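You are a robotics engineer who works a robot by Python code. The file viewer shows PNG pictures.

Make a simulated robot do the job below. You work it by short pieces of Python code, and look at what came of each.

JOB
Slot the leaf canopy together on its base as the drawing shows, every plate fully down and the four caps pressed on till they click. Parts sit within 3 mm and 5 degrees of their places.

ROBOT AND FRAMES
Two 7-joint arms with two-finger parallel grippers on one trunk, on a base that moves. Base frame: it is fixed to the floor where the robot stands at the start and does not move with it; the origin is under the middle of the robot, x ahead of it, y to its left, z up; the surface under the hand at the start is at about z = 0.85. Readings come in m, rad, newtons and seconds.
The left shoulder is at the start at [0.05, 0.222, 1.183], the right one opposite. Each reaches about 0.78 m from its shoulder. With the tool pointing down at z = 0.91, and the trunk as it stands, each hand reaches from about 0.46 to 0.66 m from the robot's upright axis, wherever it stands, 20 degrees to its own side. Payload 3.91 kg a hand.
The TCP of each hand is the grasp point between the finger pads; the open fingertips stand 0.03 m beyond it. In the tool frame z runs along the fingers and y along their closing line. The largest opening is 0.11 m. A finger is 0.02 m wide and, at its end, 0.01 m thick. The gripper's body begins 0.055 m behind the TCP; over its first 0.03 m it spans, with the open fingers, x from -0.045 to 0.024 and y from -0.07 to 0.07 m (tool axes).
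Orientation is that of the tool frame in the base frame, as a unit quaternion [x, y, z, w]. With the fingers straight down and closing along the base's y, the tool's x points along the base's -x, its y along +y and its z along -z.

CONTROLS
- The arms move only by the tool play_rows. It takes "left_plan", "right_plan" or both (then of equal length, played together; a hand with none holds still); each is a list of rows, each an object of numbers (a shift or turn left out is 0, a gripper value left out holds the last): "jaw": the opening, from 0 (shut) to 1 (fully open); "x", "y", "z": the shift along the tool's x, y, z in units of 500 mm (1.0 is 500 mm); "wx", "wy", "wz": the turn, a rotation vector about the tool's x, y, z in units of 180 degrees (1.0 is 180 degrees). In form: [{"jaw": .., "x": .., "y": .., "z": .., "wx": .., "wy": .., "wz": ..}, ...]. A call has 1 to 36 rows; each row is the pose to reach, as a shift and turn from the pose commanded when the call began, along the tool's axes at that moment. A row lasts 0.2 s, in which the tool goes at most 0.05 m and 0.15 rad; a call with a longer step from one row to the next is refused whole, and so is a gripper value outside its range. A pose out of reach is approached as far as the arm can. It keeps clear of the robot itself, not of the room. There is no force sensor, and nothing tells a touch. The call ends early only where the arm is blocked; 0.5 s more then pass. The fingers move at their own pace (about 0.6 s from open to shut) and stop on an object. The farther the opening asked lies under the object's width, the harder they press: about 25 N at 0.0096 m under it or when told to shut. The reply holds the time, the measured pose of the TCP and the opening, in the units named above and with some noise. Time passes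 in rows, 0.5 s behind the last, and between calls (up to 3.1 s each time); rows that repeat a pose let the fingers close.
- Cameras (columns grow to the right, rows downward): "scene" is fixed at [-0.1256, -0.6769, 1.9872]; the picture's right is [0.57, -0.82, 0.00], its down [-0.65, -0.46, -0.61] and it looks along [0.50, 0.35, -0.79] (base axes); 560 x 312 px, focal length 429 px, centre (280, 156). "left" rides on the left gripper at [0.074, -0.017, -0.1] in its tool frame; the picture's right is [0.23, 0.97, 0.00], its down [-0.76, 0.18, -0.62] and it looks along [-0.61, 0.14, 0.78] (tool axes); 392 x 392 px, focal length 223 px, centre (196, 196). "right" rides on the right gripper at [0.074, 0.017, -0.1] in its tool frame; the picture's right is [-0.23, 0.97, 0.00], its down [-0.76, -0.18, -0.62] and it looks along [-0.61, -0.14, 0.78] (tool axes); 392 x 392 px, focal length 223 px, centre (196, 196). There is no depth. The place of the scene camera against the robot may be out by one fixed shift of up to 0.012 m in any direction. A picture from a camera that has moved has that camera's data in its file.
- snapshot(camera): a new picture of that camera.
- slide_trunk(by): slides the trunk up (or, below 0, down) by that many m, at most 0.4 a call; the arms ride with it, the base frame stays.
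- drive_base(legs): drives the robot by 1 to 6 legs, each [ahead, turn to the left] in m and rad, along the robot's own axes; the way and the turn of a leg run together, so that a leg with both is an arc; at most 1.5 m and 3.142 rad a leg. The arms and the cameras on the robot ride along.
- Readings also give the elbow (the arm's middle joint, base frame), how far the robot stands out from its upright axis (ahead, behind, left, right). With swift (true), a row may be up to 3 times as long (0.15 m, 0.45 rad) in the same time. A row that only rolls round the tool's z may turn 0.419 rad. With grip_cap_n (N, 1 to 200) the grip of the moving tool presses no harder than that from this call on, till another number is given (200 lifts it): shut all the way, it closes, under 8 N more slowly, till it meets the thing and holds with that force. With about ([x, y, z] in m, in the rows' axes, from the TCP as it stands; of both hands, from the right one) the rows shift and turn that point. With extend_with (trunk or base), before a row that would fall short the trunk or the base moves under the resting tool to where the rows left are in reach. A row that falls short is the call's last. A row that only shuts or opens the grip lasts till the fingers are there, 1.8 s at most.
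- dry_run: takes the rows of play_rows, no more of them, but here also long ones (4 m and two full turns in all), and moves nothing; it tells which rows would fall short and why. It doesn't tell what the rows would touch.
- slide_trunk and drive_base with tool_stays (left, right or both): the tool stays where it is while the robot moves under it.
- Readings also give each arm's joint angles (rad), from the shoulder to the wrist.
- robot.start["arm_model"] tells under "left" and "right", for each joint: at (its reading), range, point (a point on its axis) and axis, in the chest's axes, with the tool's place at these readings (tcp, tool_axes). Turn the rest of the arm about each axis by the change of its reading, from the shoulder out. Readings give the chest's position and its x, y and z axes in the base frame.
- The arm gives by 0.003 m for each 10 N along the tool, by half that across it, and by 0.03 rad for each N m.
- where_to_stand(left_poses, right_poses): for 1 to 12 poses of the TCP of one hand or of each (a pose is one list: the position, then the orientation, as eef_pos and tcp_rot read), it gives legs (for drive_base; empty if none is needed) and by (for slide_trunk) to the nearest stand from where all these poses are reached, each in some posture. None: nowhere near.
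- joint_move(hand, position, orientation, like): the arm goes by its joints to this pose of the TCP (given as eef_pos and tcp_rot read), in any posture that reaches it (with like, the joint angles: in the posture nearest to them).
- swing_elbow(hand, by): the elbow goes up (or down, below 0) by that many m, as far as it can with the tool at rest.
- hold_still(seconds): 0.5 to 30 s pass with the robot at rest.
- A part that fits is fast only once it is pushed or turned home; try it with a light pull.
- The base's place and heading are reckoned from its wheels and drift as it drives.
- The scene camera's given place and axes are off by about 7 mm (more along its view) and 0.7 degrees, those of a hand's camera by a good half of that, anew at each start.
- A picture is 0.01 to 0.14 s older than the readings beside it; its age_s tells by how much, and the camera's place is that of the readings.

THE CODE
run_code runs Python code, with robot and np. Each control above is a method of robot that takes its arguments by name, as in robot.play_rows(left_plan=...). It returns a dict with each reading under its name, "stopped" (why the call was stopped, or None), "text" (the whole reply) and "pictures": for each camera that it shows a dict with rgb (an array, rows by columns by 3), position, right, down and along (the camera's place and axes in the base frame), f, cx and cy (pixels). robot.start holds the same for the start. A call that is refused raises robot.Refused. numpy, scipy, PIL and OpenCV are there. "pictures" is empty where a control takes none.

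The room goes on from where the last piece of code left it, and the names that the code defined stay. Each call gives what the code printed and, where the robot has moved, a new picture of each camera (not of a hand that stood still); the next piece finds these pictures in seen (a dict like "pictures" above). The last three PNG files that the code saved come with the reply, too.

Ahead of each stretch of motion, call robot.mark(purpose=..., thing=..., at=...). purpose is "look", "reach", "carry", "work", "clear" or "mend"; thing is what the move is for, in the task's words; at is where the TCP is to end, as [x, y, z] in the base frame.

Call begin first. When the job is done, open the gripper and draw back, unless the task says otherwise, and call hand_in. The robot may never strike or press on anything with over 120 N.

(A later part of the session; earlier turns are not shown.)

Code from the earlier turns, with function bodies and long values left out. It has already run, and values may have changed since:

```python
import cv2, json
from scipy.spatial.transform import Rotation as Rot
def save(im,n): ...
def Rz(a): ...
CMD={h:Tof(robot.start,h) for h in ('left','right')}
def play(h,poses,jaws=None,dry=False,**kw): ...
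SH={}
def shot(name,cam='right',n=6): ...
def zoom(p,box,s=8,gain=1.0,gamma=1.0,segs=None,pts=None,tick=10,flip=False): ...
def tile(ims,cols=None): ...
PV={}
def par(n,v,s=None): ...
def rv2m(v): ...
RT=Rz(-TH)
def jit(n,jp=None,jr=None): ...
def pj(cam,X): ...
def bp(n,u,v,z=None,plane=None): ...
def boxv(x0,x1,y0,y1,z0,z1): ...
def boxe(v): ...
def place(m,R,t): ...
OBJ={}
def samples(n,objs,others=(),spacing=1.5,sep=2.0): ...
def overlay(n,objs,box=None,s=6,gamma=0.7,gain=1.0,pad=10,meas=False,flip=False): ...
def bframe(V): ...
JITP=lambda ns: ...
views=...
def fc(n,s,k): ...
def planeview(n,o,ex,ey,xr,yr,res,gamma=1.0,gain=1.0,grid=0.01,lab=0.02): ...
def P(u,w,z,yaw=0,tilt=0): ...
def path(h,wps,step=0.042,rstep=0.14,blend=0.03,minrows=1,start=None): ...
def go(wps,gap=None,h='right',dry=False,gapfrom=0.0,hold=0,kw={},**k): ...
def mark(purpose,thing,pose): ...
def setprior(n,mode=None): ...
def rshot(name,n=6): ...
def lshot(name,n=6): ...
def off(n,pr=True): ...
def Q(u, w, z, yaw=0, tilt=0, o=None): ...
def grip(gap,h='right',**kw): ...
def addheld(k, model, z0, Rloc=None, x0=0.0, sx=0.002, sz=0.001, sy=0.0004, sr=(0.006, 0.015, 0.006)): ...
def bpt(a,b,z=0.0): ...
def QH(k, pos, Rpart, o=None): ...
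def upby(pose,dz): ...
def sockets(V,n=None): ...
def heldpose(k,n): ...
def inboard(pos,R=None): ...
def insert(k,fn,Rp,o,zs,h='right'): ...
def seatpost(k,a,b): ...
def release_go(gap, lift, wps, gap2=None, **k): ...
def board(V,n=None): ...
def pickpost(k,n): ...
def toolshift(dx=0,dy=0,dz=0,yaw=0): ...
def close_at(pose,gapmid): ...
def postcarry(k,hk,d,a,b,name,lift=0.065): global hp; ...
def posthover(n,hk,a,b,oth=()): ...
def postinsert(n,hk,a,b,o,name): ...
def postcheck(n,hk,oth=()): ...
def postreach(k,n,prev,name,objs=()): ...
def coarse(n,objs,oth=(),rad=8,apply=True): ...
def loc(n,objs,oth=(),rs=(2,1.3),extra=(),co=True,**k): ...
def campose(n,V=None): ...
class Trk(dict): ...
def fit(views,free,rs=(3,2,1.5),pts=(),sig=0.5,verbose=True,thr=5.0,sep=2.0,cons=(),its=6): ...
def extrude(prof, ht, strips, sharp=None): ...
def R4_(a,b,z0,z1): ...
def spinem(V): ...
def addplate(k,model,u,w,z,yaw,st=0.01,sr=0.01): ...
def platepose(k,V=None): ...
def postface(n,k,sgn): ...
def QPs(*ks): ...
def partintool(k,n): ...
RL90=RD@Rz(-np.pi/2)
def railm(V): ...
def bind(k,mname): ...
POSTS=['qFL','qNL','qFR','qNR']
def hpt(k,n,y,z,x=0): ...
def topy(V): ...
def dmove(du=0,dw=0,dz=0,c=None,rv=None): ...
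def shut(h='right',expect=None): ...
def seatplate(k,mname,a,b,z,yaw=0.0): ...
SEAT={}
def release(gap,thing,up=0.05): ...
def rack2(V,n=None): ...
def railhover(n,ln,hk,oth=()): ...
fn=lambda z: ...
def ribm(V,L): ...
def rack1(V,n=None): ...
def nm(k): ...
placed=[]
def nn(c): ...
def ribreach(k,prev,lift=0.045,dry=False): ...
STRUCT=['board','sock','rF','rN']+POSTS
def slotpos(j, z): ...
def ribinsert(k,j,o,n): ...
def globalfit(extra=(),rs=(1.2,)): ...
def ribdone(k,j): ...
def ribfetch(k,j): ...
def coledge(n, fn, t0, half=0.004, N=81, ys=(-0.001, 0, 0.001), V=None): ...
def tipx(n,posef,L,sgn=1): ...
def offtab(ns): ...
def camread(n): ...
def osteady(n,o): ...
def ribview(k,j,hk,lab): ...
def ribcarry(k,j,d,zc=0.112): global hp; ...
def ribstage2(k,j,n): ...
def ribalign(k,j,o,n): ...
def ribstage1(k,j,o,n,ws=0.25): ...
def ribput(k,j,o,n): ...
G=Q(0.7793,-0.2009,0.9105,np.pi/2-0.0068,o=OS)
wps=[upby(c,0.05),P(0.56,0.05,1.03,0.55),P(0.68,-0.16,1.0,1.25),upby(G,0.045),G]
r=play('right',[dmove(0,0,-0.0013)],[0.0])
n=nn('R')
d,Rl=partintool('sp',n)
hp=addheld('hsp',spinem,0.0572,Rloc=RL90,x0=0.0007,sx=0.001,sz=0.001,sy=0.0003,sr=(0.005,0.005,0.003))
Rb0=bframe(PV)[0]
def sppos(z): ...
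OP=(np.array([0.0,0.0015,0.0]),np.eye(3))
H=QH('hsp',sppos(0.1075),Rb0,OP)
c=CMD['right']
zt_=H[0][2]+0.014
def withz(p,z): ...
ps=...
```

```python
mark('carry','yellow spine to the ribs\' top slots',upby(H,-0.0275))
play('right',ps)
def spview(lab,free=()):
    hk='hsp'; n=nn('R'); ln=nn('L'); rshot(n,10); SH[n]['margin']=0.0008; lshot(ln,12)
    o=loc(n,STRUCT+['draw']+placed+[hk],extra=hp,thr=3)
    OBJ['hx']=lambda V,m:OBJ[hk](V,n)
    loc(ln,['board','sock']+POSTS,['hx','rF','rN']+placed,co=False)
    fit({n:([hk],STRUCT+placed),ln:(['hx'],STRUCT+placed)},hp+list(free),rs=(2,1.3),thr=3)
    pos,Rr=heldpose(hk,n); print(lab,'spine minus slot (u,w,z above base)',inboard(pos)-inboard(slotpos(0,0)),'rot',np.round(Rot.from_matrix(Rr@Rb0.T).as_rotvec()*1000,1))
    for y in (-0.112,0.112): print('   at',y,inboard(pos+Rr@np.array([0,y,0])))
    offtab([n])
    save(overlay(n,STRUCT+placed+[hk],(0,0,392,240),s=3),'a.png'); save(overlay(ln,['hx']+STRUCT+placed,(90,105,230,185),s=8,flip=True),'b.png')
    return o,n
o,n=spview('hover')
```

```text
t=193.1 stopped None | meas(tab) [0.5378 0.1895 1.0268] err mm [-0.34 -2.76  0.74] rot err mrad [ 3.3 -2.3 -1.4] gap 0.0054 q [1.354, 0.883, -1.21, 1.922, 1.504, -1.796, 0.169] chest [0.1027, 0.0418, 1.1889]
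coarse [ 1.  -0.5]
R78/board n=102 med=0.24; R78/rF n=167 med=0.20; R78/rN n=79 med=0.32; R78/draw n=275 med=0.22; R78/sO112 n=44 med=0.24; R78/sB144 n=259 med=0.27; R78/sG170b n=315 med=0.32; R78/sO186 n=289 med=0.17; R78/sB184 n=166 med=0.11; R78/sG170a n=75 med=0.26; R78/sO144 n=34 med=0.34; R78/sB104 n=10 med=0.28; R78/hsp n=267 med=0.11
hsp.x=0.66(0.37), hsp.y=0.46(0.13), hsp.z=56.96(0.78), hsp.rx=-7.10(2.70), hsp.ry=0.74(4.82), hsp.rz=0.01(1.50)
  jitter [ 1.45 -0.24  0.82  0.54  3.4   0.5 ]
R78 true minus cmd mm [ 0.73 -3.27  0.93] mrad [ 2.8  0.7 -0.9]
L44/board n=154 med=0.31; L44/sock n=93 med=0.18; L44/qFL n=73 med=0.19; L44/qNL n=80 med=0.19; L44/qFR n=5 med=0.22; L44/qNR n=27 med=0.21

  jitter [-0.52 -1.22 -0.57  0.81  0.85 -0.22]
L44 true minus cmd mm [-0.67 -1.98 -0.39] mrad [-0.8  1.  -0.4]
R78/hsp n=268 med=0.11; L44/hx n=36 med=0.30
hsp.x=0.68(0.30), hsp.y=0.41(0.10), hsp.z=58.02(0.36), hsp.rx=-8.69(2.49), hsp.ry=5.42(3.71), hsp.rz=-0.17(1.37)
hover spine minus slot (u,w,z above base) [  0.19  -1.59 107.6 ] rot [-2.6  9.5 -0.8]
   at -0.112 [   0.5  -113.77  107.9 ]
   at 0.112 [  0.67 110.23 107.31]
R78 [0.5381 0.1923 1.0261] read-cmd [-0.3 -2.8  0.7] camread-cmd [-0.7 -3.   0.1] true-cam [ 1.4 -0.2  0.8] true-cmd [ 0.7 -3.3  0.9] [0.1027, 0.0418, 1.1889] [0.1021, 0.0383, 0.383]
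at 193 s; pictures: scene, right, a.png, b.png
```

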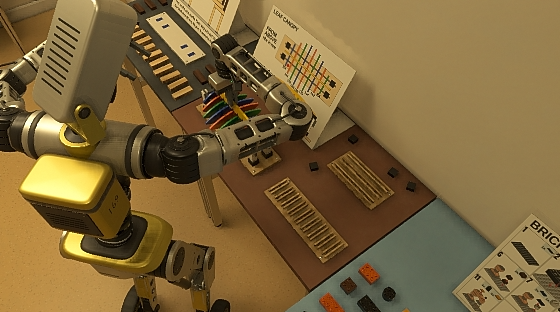

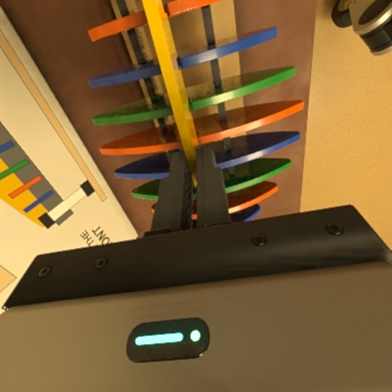

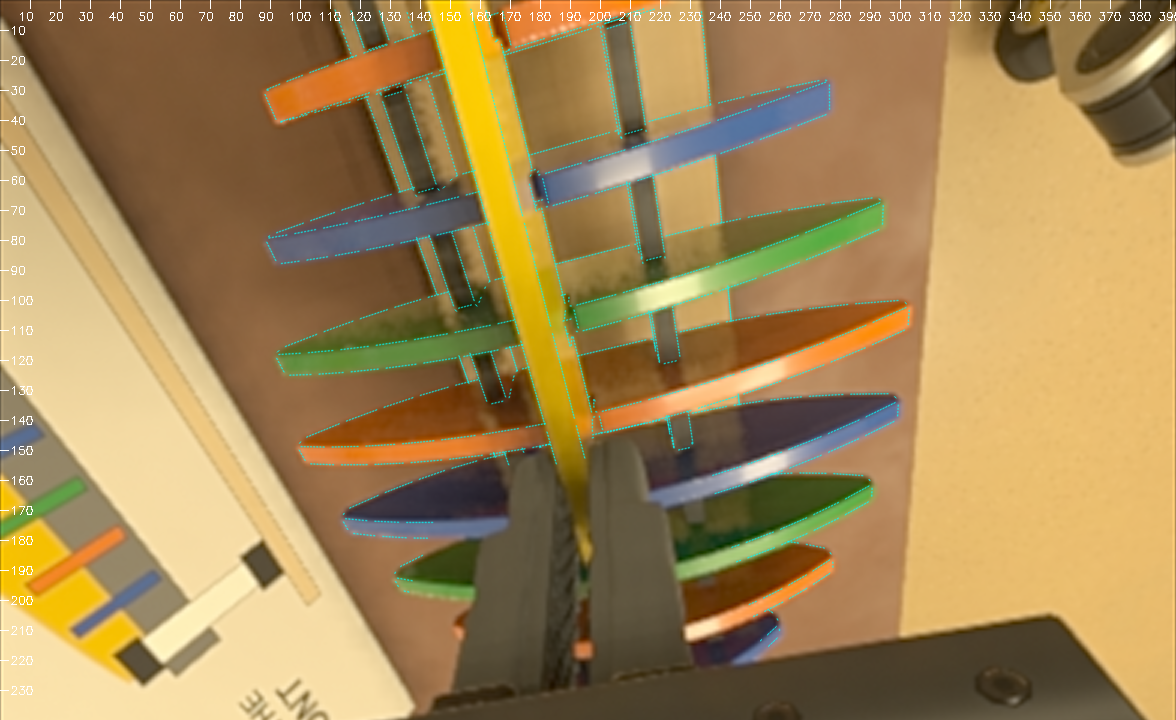

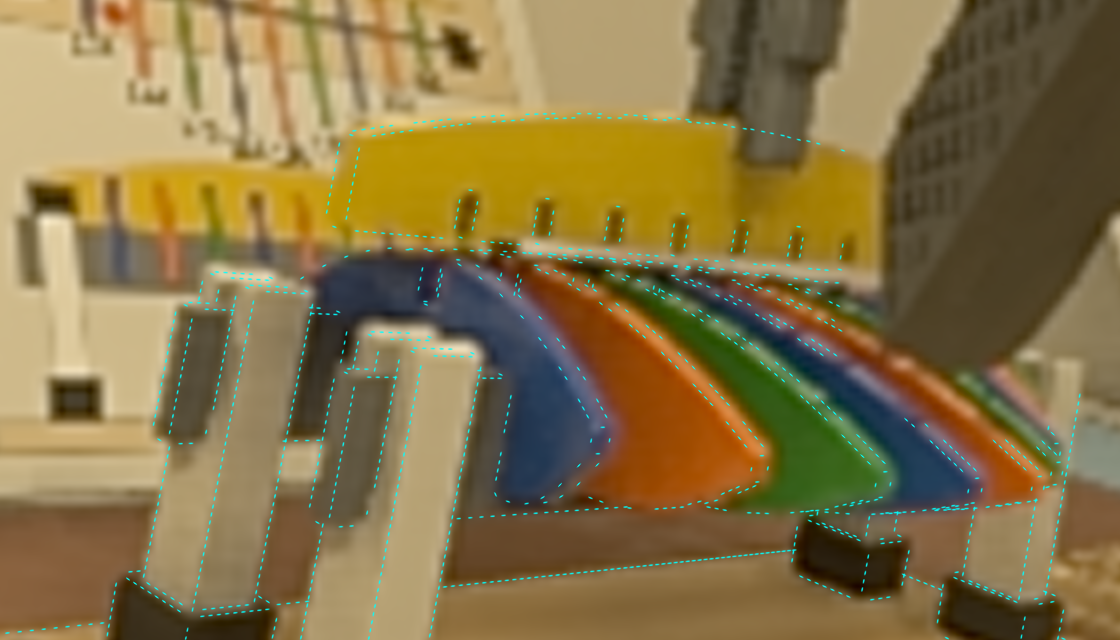

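```python
print(STRUCT,POSTS)
nL='L44'; nR='R78'
OBJ['hx']=lambda V,m:OBJ['hsp'](V,'R78')
vw={nR:(STRUCT+['draw']+placed+['hsp'],[]),nL:(STRUCT+placed+['hx'],[]),
    'R75':(STRUCT+placed[:-1]+['hB104'],[]),'R73':(STRUCT+placed[:-1]+['hB104'],[])}
vw.pop('R73')
free=JITP([nR,nL,'R75'])+hp+sum([QPs(k) for k in placed+['rF','rN']+POSTS],[])
sd=fit(vw,free,rs=(2,1.5,1.2),thr=3,verbose=0)
for k in POSTS+['rF','rN']+placed: print(k,np.round([PV[q]*1000 for q in QPs(k)],2),np.round([sd[q]*1000 for q in QPs(k)],2))
for k in placed:
    t,R=SEAT[k](PV); print(k,'top slot',inboard(t+R@np.array([0,0,0.0445])),'slot floor',inboard(t+R@np.array([0,0,0.0345])))
pos,Rr=heldpose('hsp',nR)
for y in (-0.112,0,0.112): print('   at',y,inboard(pos+Rr@np.array([0,y,0])))
print(np.round([PV[k]*1000 for k in JITP([nR])],2),np.round([PV[k]*1000 for k in JITP([nL])],2),np.round([PV[k]*1000 for k in hp],2))
save(overlay(nR,STRUCT+placed+['hsp'],(70,0,320,240),s=4),'a.png'); save(overlay(nL,['hx']+STRUCT+placed,(90,95,230,185),s=8,flip=True),'b.png')
```

```text
['board', 'sock', 'rF', 'rN', 'qFL', 'qNL', 'qFR', 'qNR'] ['qFL', 'qNL', 'qFR', 'qNR']
qFL [ 0.02  0.17  0.4  -2.21  0.08  0.75] [0.38 0.33 0.49 4.39 5.67 8.91]
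qNL [ 0.07  0.05 -0.27 -2.52 -0.63 -7.08] [0.36 0.32 0.58 4.1  5.   9.27]
qFR [ 0.06  0.03 -0.   -0.25  0.49 -0.33] [0.47 0.49 1.   9.97 9.89 9.97]
qNR [-0.03 -0.01 -0.    0.62 -1.39  1.76] [ 0.43  0.49  1.   14.39 11.08 27.47]
rF [25.77 -0.01 53.07  0.47  3.02 -0.08] [0.2  0.19 0.41 2.81 5.34 1.42]
rN [-25.95  -0.05  52.94  -0.77  -1.93  -0.29] [0.17 0.13 0.29 2.53 4.77 1.03]
sG84 [   0.4  -112.27   57.2     0.      0.      0.  ] [ 1.  1.  1.  8. 15.  4.]
sO112 [  0.28 -83.66  57.55  -3.6   -0.12   0.78] [0.34 0.3  0.79 5.72 7.24 2.24]
sB144 [ -0.24 -55.61  56.81  -2.14  -1.76   2.05] [0.19 0.15 0.25 4.43 3.1  1.18]
sG170b [  0.09 -27.71  56.92  -5.81   4.11  -0.48] [0.17 0.15 0.2  3.3  2.98 1.21]
sO186 [-0.07  0.07 57.04 -2.01 -0.92  1.13] [0.16 0.15 0.18 2.05 2.94 1.07]
sB184 [ 0.07 27.97 57.18 -1.14  0.16  0.1 ] [0.15 0.14 0.18 1.55 3.2  0.89]
sG170a [ 0.04 56.08 57.29 -4.35  7.12  1.  ] [0.14 0.14 0.2  2.19 2.67 1.23]
sO144 [ 0.3  83.54 57.01 -0.81  5.89 -1.72] [0.2  0.2  0.37 5.87 3.08 2.45]
sB104 [  0.12 112.03  57.31  -0.05   3.83   0.44] [ 0.32  0.51  0.4   6.84 13.46  3.89]
sG84 top slot [   0.4  -112.27  101.7 ] slot floor [   0.4  -112.27   91.7 ]
sO112 top slot [  0.12 -83.66 102.05] slot floor [  0.15 -83.66  92.05]
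sB144 top slot [ -0.34 -55.68 101.31] slot floor [ -0.32 -55.67  91.31]
sG170b top slot [ -0.17 -27.53 101.42] slot floor [ -0.11 -27.57  91.42]
sO186 top slot [ -0.16   0.03 101.54] slot floor [-0.14  0.04 91.54]
sB184 top slot [  0.02  27.98 101.68] slot floor [ 0.03 27.98 91.68]
sG170a top slot [ -0.16  56.4  101.79] slot floor [-0.12 56.33 91.79]
sO144 top slot [  0.26  83.8  101.51] slot floor [ 0.27 83.75 91.51]
sB104 top slot [  0.11 112.2  101.81] slot floor [  0.11 112.16  91.81]
   at -0.112 [  -0.06 -113.19  108.  ]
   at 0 [  0.08  -1.19 107.6 ]
   at 0.112 [  0.22 110.81 107.21]
[ 0.5   0.55  0.5  -1.04  0.61 -0.19] [-0.57 -0.69 -0.63  0.79  0.67 -0.62] [ 0.79  0.12 57.7  -8.56  4.76 -0.35]
at 193 s; pictures: a.png, b.png
```

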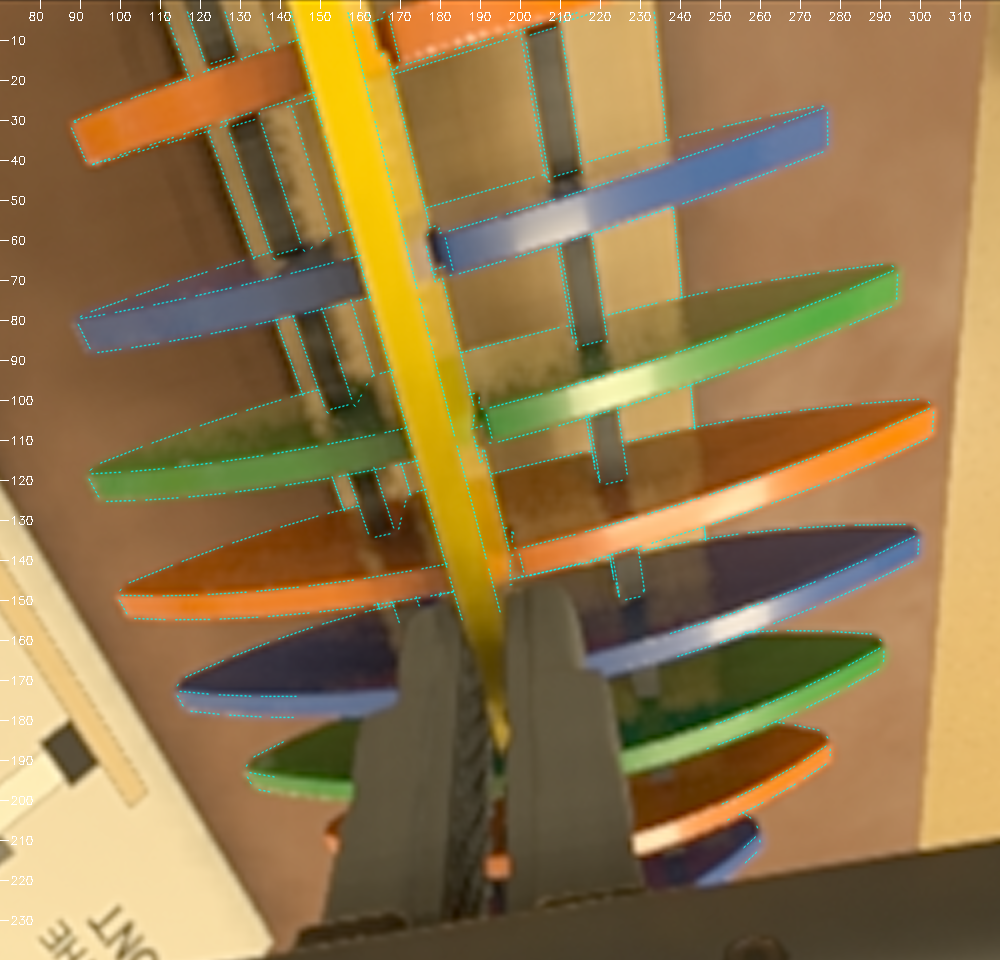

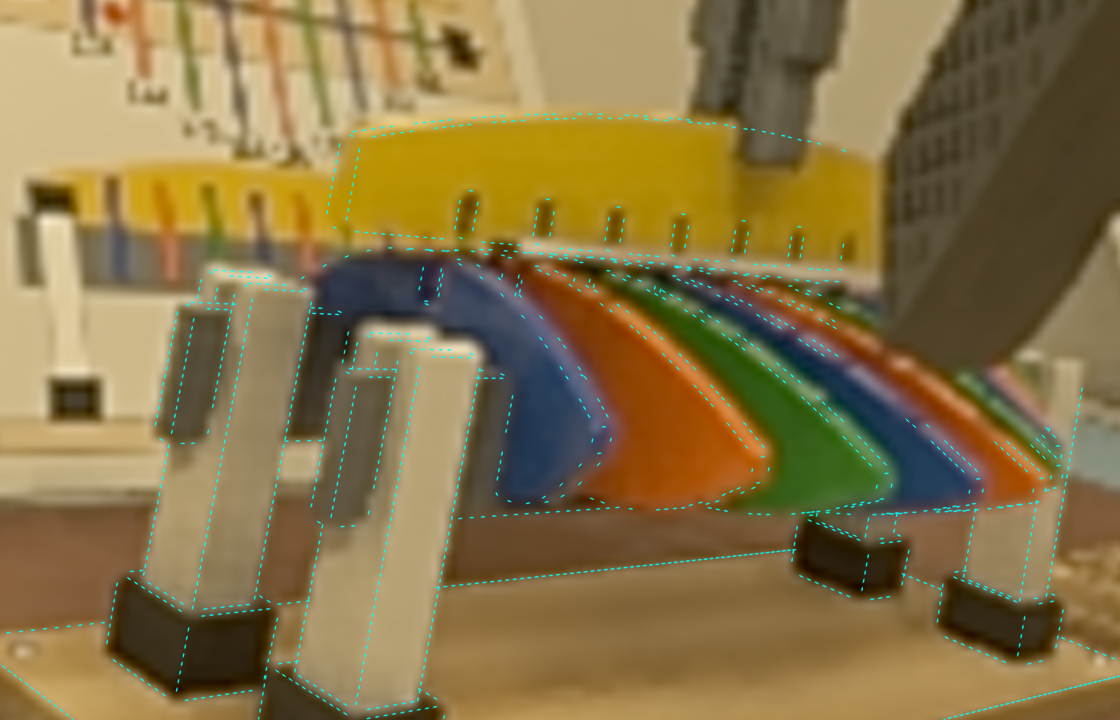

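```python
o=off('R78'); Rn=heldpose('hsp','R78')[1]
Rp=rv2m(0.4*Rot.from_matrix(Rn@Rb0.T).as_rotvec())@Rb0
om=(o[0]+np.array([-0.0001,-0.0002,0.0004]),o[1])
fn=lambda z:bpt(0,0.0001,z)
mark('work','yellow spine down into the ribs',QH('hsp',fn(0.080),Rp,om))
insert('hsp',fn,Rp,om,[0.1055,0.102,0.098,0.0945])
o,n=spview('in the slots')
```

```text
R78 true minus cmd mm [-0.21 -2.49  0.61] mrad [ 1.2 -2.1 -1.6]
t=194.2 stopped None | meas(tab) [0.538  0.1914 1.0137] err mm [ 0.25 -1.86  0.35] rot err mrad [ 1.2  1.6 -2.2] gap 0.0054 q [1.33, 0.883, -1.22, 1.92, 1.478, -1.772, 0.162] chest [0.1028, 0.0419, 1.1889]
coarse [-0.5  0. ]
R79/board n=101 med=0.16; R79/rF n=177 med=0.12; R79/rN n=87 med=0.13; R79/draw n=251 med=0.12; R79/sO112 n=97 med=0.29; R79/sB144 n=284 med=0.25; R79/sG170b n=337 med=0.26; R79/sO186 n=294 med=0.11; R79/sB184 n=170 med=0.14; R79/sG170a n=88 med=0.29; R79/sO144 n=40 med=0.31; R79/sB104 n=2 med=0.22; R79/hsp n=269 med=0.10
hsp.x=0.93(0.74), hsp.y=0.13(0.13), hsp.z=56.86(0.79), hsp.rx=-6.32(2.65), hsp.ry=0.75(4.83), hsp.rz=-0.50(1.45)
  jitter [-0.41  0.31  0.64 -1.95  0.47 -0.25]
R79 true minus cmd mm [ 0.62 -1.94  0.54] mrad [-1.   1.8 -2.5]
L45/board n=155 med=0.35; L45/sock n=93 med=0.19; L45/qFL n=73 med=0.17; L45/qNL n=82 med=0.15; L45/qFR n=5 med=0.33; L45/qNR n=27 med=0.18

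  jitter [-0.51 -0.65 -0.51  0.71  1.2  -0.6 ]
L45 true minus cmd mm [-0.62 -1.35 -0.32] mrad [-1.   1.3 -0.7]
R79/hsp n=269 med=0.10; L45/hx n=31 med=0.16
hsp.x=0.91(0.47), hsp.y=0.12(0.10), hsp.z=57.09(0.36), hsp.rx=-6.66(2.46), hsp.ry=2.93(3.26), hsp.rz=-0.33(1.36)
in the slots spine minus slot (u,w,z above base) [ 0.6   0.25 95.44] rot [-1.8  4.6 -1.4]
   at -0.112 [   0.35 -111.78   95.65]
   at 0.112 [  0.67 112.22  95.24]
R79 [0.5377 0.1932 1.0134] read-cmd [ 0.3 -1.9  0.3] camread-cmd [ 1.  -2.3 -0.1] true-cam [-0.4  0.3  0.6] true-cmd [ 0.6 -1.9  0.5] [0.1028, 0.0419, 1.1889] [0.1021, 0.0384, 0.383]
at 194 s; pictures: scene, right, a.png, b.png
```

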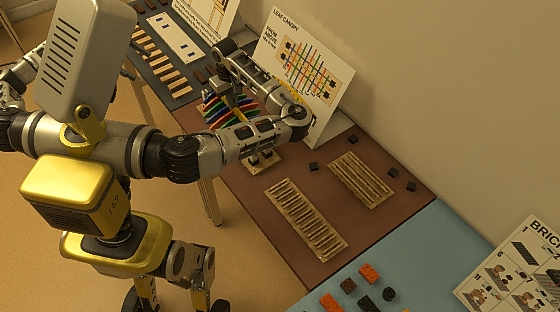

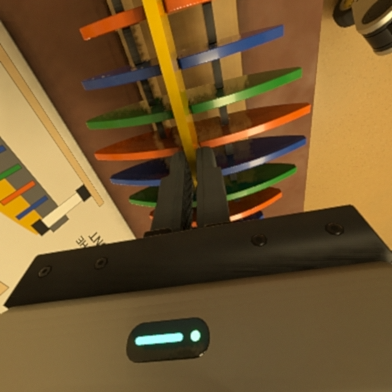

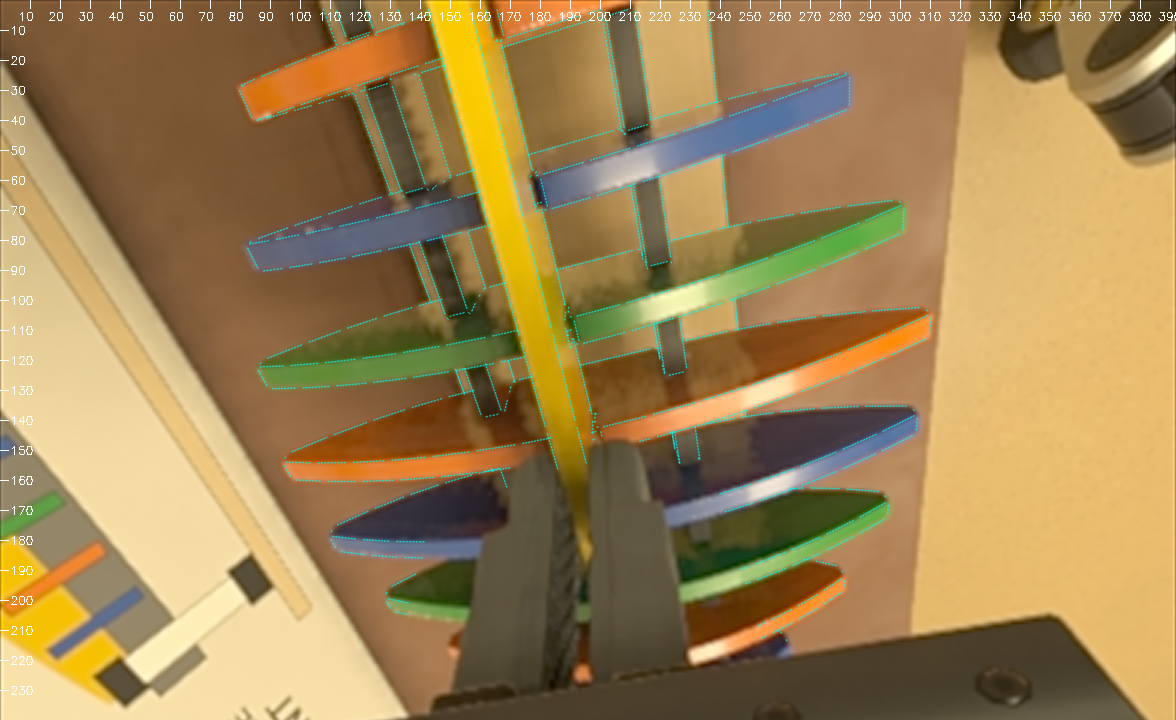

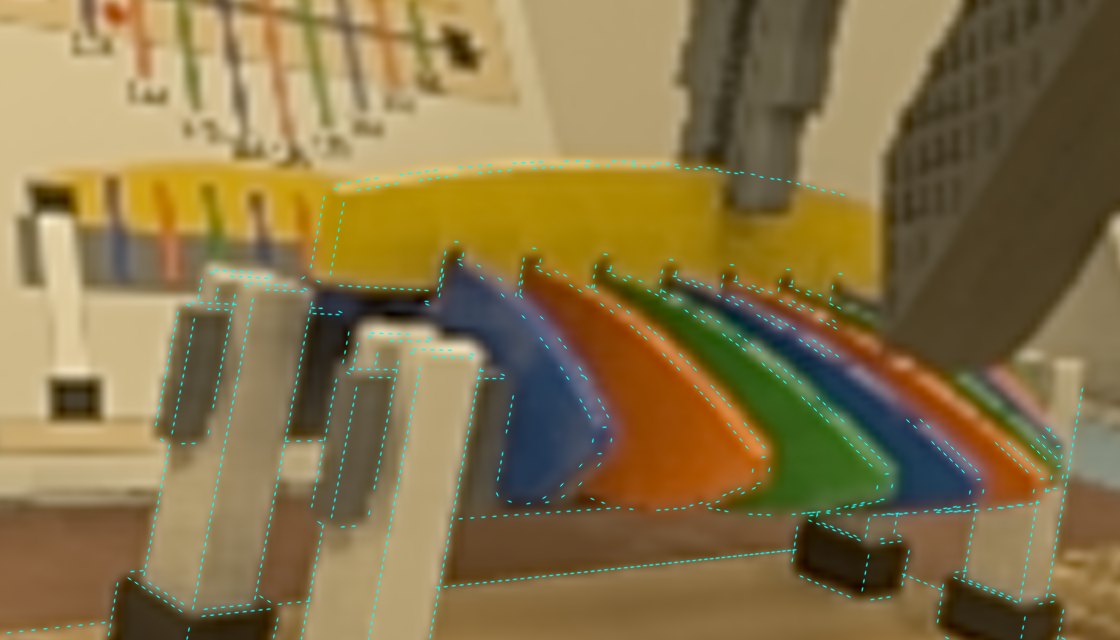

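```python
r=play('right',[dmove(-0.0004,-0.0001,-0.002),dmove(-0.0004,-0.0001,-0.005),dmove(-0.0004,-0.0001,-0.0085)])
ez=r['right_eef_pos'][2]-CMD['right'][0][2]; print('ez',ez)
if ez<0.0028:
    play('right',[dmove(0,0,-0.004),dmove(0,0,-0.0075),dmove(0,0,-0.0105)])
o,n=spview('seated')
```

```text
t=195.1 stopped None | meas(tab) [0.5375 0.1911 1.0048] err mm [ 0.12 -2.06 -0.05] rot err mrad [ 0.7  4.4 -2.2] gap 0.0054 q [1.312, 0.885, -1.229, 1.92, 1.463, -1.754, 0.161] chest [0.1028, 0.0418, 1.1889]
ez -5.46389754365606e-05
t=195.9 stopped None | meas(tab) [0.5383 0.191  0.999 ] err mm [ 1.   -2.17  4.65] rot err mrad [ 2.8  0.4 -2.2] gap 0.0054 q [1.299, 0.887, -1.234, 1.92, 1.447, -1.74, 0.155] chest [0.1013, 0.041, 1.189]
coarse [0. 0.]
R80/board n=49 med=0.17; R80/rF n=128 med=0.19; R80/rN n=82 med=0.13; R80/draw n=214 med=0.11; R80/sO112 n=110 med=0.42; R80/sB144 n=323 med=0.30; R80/sG170b n=372 med=0.26; R80/sO186 n=317 med=0.12; R80/sB184 n=169 med=0.13; R80/sG170a n=91 med=0.28; R80/sO144 n=25 med=0.20; R80/hsp n=260 med=0.09
hsp.x=1.28(0.41), hsp.y=-0.07(0.13), hsp.z=56.82(0.78), hsp.rx=-3.53(2.67), hsp.ry=0.68(4.82), hsp.rz=-0.77(1.42)
  jitter [-0.35  0.18  0.28 -1.14 -0.88  0.01]
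R80 true minus cmd mm [ 0.61 -2.01  4.81] mrad [ 0.2 -0.6 -1.2]
L46/board n=154 med=0.32; L46/sock n=97 med=0.18; L46/qFL n=70 med=0.21; L46/qNL n=82 med=0.20; L46/qFR n=4 med=0.28; L46/qNR n=27 med=0.33

  jitter [-0.35  0.35 -0.55  0.61  1.18 -0.41]
L46 true minus cmd mm [-1.23 -1.89  0.03] mrad [-0.7 -0.1 -0.4]
R80/hsp n=259 med=0.09; L46/hx n=23 med=0.16
hsp.x=1.14(0.36), hsp.y=-0.12(0.10), hsp.z=57.11(0.39), hsp.rx=-3.89(2.52), hsp.ry=0.86(3.20), hsp.rz=-0.54(1.30)
seated spine minus slot (u,w,z above base) [ 0.56 -0.09 80.7 ] rot [ 1.5 -0.6  0.1]
   at -0.112 [   0.48 -112.12   80.53]
   at 0.112 [  0.46 111.88  80.87]
R80 [0.5373 0.1931 0.9944] read-cmd [ 1.  -2.2  4.6] camread-cmd [ 1.  -2.2  4.5] true-cam [-0.3  0.2  0.3] true-cmd [ 0.6 -2.   4.8] [0.1013, 0.041, 1.189] [0.1021, 0.0384, 0.383]
at 196 s; pictures: scene, right, a.png, b.png
```

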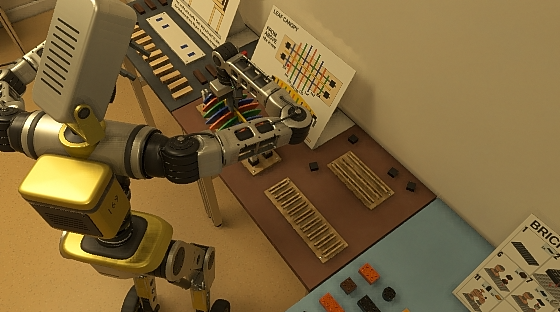

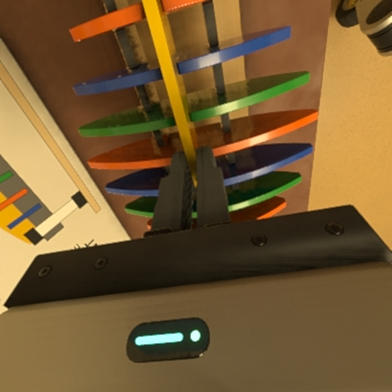

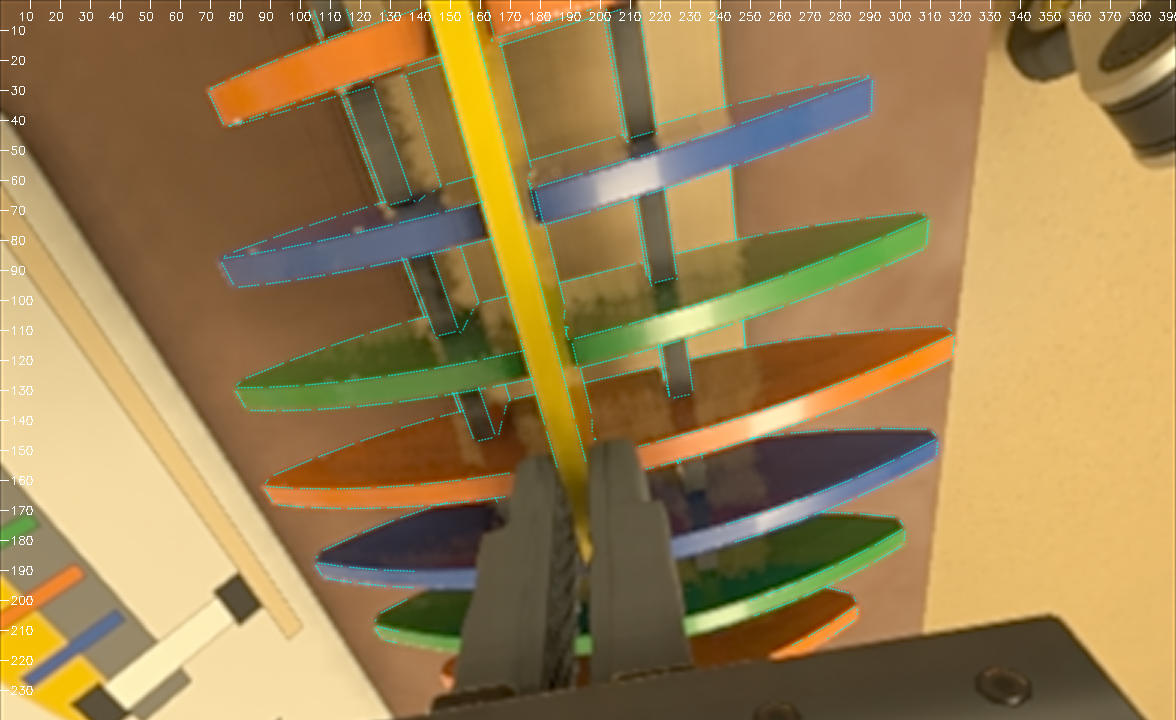

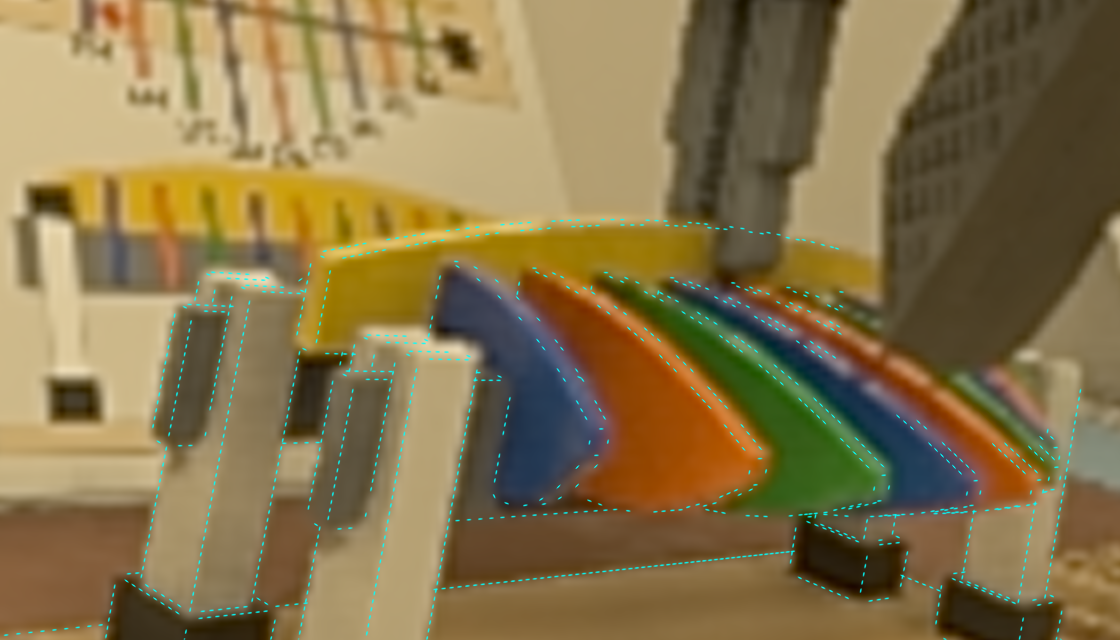

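```python
zc=0.8625
ims=[planeview('R76',[0.85,-0.245,zc],[0,-1,0],[1,0,0],(-0.03,0.03),(-0.03,0.03),0.00015,gamma=0.6),
     planeview('R41',[0.665,-0.075,zc],[0,-1,0],[1,0,0],(-0.03,0.03),(-0.03,0.03),0.00015,gamma=0.6),
     planeview('R36',[0.665,-0.075,zc],[0,-1,0],[1,0,0],(-0.03,0.03),(-0.03,0.03),0.00015,gamma=0.6),
     planeview('R14',[0.85,-0.06,zc],[0,-1,0],[1,0,0],(-0.03,0.03),(-0.03,0.03),0.00015,gamma=0.6),
     planeview('R14',[0.865,-0.31,zc],[0,-1,0],[1,0,0],(-0.03,0.03),(-0.03,0.03),0.00015,gamma=0.6),
     planeview('R1',[0.865,-0.31,zc],[0,-1,0],[1,0,0],(-0.03,0.03),(-0.03,0.03),0.00015,gamma=0.6)]
save(tile(ims,3),'a.png')
cands={'cA':(0.665,-0.075),'cB':(0.85,-0.06),'cC':(0.85,-0.245),'cD':(0.865,-0.31)}
for k,(u,w) in cands.items():
    L=[]
    for n_ in SH:
        if n_[0]=='S': continue
        try:
            cp=campose(n_); uv=pj(cp,np.array([u,w,zc]))
        except Exception as e: continue
        dist=np.linalg.norm(cp[0]-[u,w,zc])
        if (np.array([u,w,zc])-cp[0])@cp[1][:,2]>0 and 8<uv[0]<384 and 8<uv[1]<(300-0.26*uv[0] if n_[0]=='R' else 384) and dist<0.45: L.append('%s(%d,%d|%d)'%(n_,uv[0],uv[1],dist*1000))
    print(k,' '.join(L))
```

```text
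cA R1(259,95|443) R8(169,239|277) R11(316,193|262) R12(122,215|313) R13(119,227|295) R35(116,215|362) R36(112,231|344) R38(100,218|376) R39(93,232|358) R41(83,221|391) R42(79,231|381) R43(80,230|382) R44(75,237|373) R47(70,225|413) R48(65,230|402) R49(60,238|394) R52(51,227|430) R53(53,227|427) R54(49,234|419) R55(43,241|411) R58(38,229|448) R59(33,236|439) R60(27,244|431)
cB 
cC R14(241,227|369) R27(24,136|189) R29(24,135|189) R30(27,133|191) R76(79,113|182) R77(80,112|182)
cD R11(87,268|363) R14(202,236|378)
at 196 s; pictures: a.png
```

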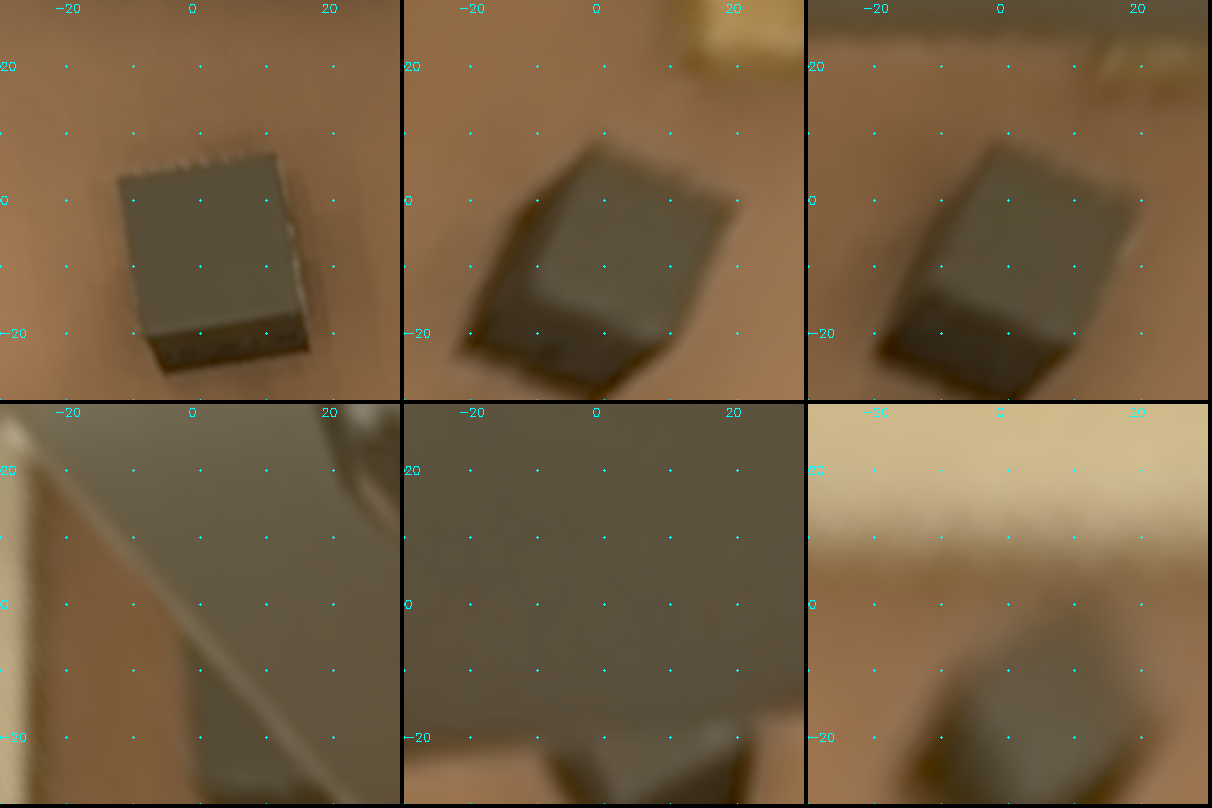

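```python
par('c.h',0.012,0.001); par('c.H',0.013,0.002)
def capm(V):
    h,H=V['c.h'],V['c.H']; v=boxv(-h,h,-h,h,0,H); return boxe(v),[v]
def addcap(k,u,w,yaw):
    par(k+'.u',u,0.01);par(k+'.w',w,0.01);par(k+'.yaw',yaw,0.3)
    OBJ[k]=lambda V,n=None:place(capm(V),Rz(V[k+'.yaw']),np.array([V[k+'.u'],V[k+'.w'],V['zt']]))
    return [k+'.u',k+'.w',k+'.yaw']
fr=addcap('cA',0.6585,-0.0795,-0.40)+addcap('cC',0.8428,-0.2465,0.16)
for n_ in ('R76','R77','R27','R30','R36','R39','R41','R44','R49','R11','R12'): SH[n_].setdefault('margin',0.002)
vw={n_:(['cC'],['sp']) for n_ in ('R76','R77','R27','R30')}
vw.update({n_:(['cA'],[]) for n_ in ('R36','R39','R41','R44','R49','R11','R12','R13','R35')})
fit(vw,fr+['c.h','c.H'],rs=(3,2,1.3),thr=3,verbose=3)
ims=[overlay(n_,vw[n_][0],s=7,pad=8,gamma=0.55) for n_ in vw]
ims=[cv2.resize(i,(300,300)) for i in ims]
save(tile(ims,4),'a.png')
shot('S6','scene',12)
save(zoom(SH['S5'],(300,125,425,200),s=9,gamma=0.6),'b.png')
```

```text
R76/cC n=104 med=0.13; R77/cC n=103 med=0.60; R27/cC n=155 med=0.14; R30/cC n=157 med=0.14; R36/cA n=47 med=0.15; R39/cA n=48 med=0.14; R41/cA n=49 med=0.15; R44/cA n=57 med=0.21; R49/cA n=52 med=0.18; R11/cA n=62 med=0.12; R12/cA n=33 med=0.11; R13/cA n=37 med=0.14; R35/cA n=42 med=0.11
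cA.u=657.82(0.11), cA.w=-78.98(0.10), cA.yaw=-427.36(10.42), cC.u=842.99(0.08), cC.w=-246.47(0.05), cC.yaw=163.94(4.51), c.h=12.05(0.04), c.H=13.65(0.11)
at 196 s; pictures: a.png, b.png
```

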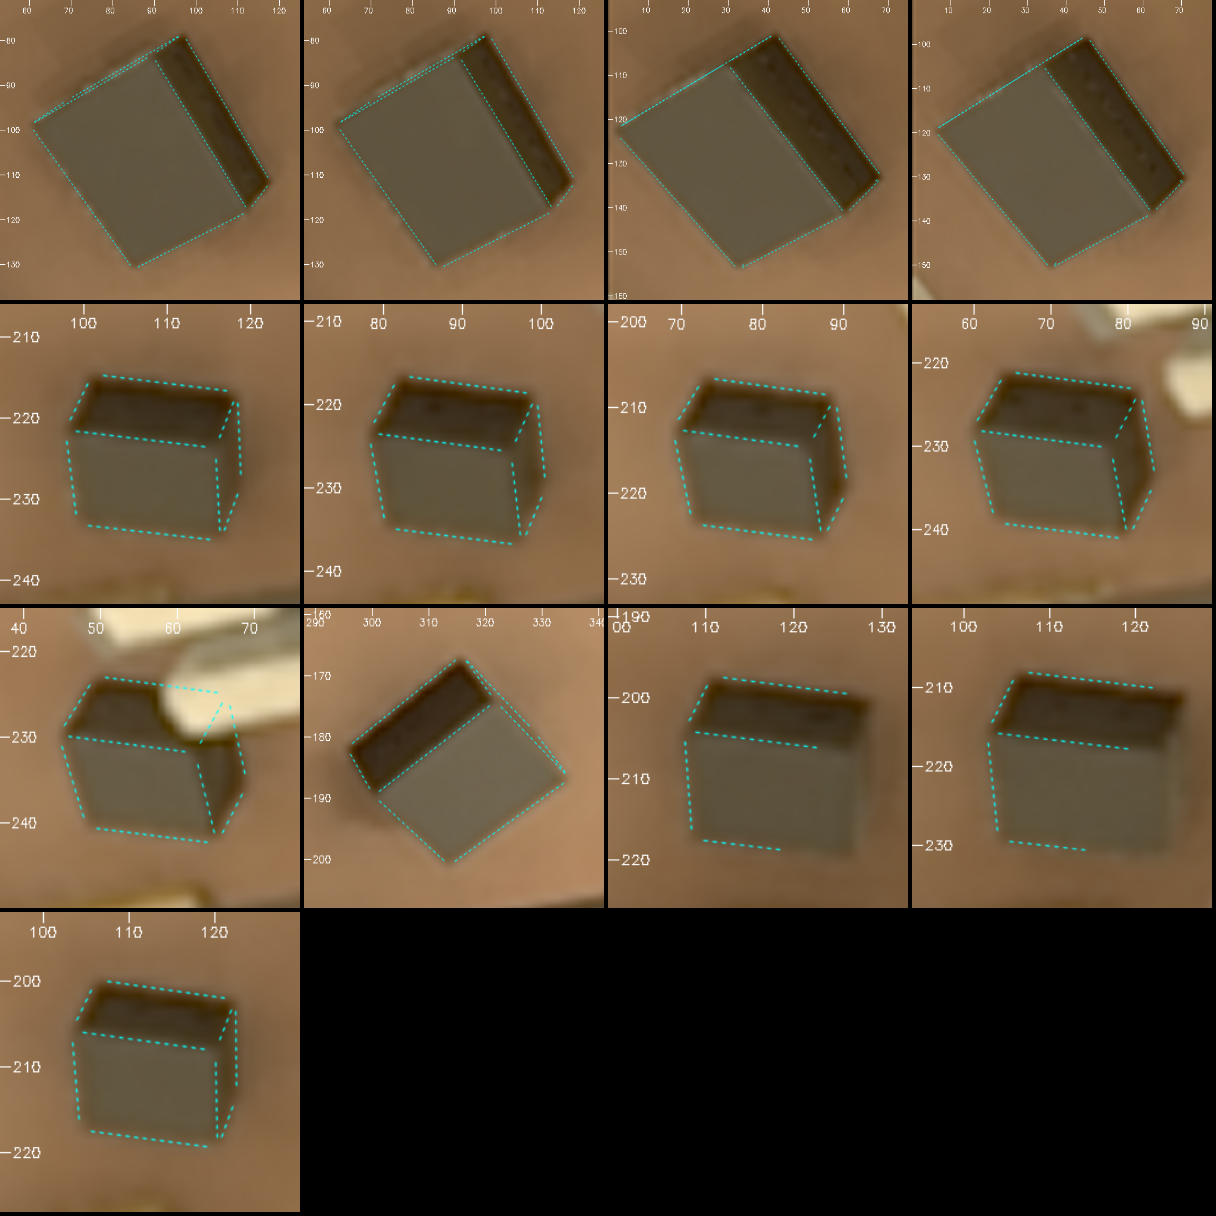

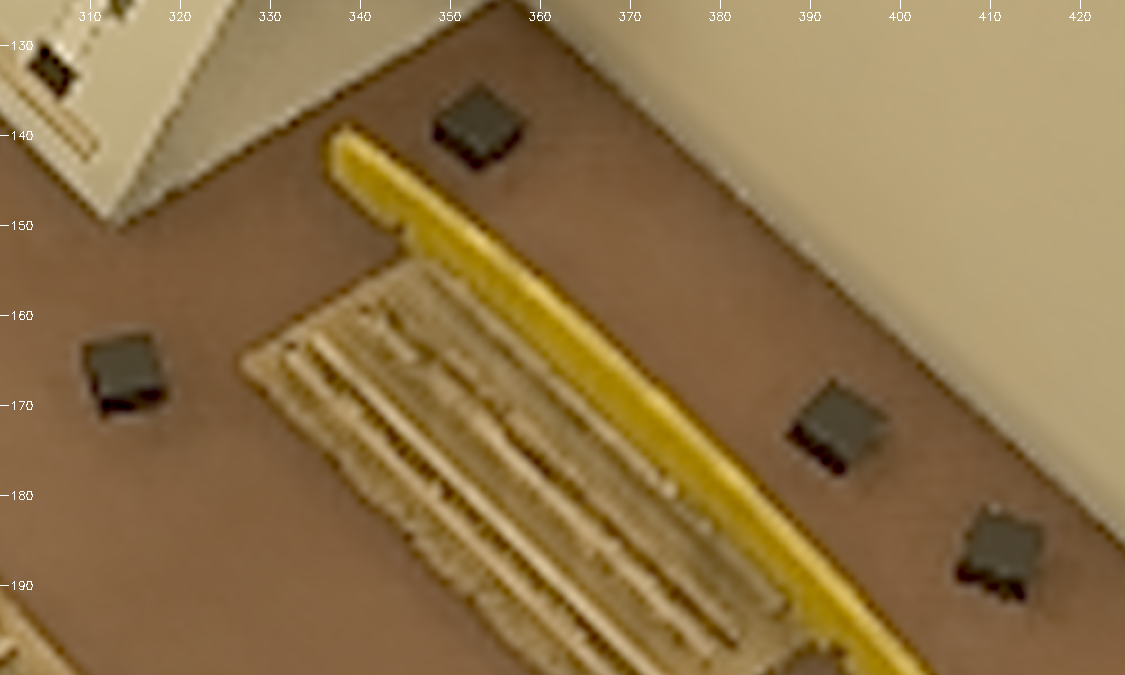

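```python
jit('S5',0.015,0.012); jit('S6',0.015,0.012)
for n_ in ('S5','S6'):
    pts=[(n_,lambda V:np.array([V['cA.u'],V['cA.w'],V['zt']+0.0137]),np.array([313.9,165.9]),0.3),(n_,lambda V:np.array([V['cC.u'],V['cC.w'],V['zt']+0.0137]),np.array([393.4,171.6]),0.3)]
    fit({},JITP([n_]),rs=(0,),pts=pts,verbose=0)
    print(bp(n_,353.2,138.3,z=0.8632),bp(n_,411.3,185.3,z=0.8632))
b=bp('S6',353.2,138.3,z=0.8632); d_=bp('S6',411.3,185.3,z=0.8632)
addcap('cB',b[0],b[1],0.0); addcap('cD',d_[0],d_[1],0.5)
CAPS=['cA','cB','cC','cD']
def capP(*ks): return [k+s for k in ks for s in ('.u','.w','.yaw')]
vw={'S6':(CAPS+['rack2','rack1'],[]),'S5':(CAPS+['rack2','rack1','sp'],[])}
for n_ in ('R76','R77'): vw[n_]=(['cD'],[])
fit(vw,JITP(['S5','S6'])+capP('cB','cD'),rs=(2,1.5,1.2),thr=3,verbose=3)
save(overlay('S6',CAPS+['rack2'],(300,115,440,215),s=8,gamma=0.6),'a.png')
ims=[cv2.resize(overlay(n_,[k],s=9,pad=8,gamma=0.55),(380,380)) for n_,k in (('R1','cD'),('R1','cB'),('R2','cB'),('R14','cB'),('R14','cD'),('R76','cD')) if samples(n_,[k])]
save(tile(ims,3),'b.png')
print('wall/table edge',[np.round(bp('S6',*p,z=PV['zt']),4) for p in ((356.5,124.3),(400,162.5),(436.5,196))])
print('drawing stand',[np.round(bp('S6',*p,z=PV['zt']),4) for p in ((312.3,150.3),(356,124.3))])
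```

```text
[ 0.8345 -0.0689  0.8632] [ 0.8505 -0.3159  0.8632]
[ 0.8345 -0.0689  0.8632] [ 0.8505 -0.3159  0.8632]
S6/cA n=12 med=0.12; S6/cB n=16 med=0.10; S6/cC n=12 med=0.12; S6/cD n=21 med=0.15; S6/rack2 n=12 med=0.19; S6/rack1 n=36 med=0.34; S5/cA n=12 med=0.12; S5/cB n=16 med=0.11; S5/cC n=12 med=0.11; S5/cD n=21 med=0.15; S5/rack2 n=10 med=0.29; S5/rack1 n=35 med=0.34; S5/sp n=18 med=0.14; R76/cD n=31 med=0.52; R77/cD n=14 med=0.54
cB.u=833.80(0.82), cB.w=-69.71(0.87), cB.yaw=138.72(85.51), cD.u=849.83(0.41), cD.w=-317.37(0.15), cD.yaw=507.65(31.49)
wall/table edge [array([ 0.8931, -0.0217,  0.8496]), array([ 0.8946, -0.2288,  0.8496]), array([ 0.8917, -0.3852,  0.8496])]
drawing stand [array([ 0.6981, -0.0199,  0.8496]), array([ 0.8917, -0.0207,  0.8496])]
at 196 s; pictures: a.png, b.png
```

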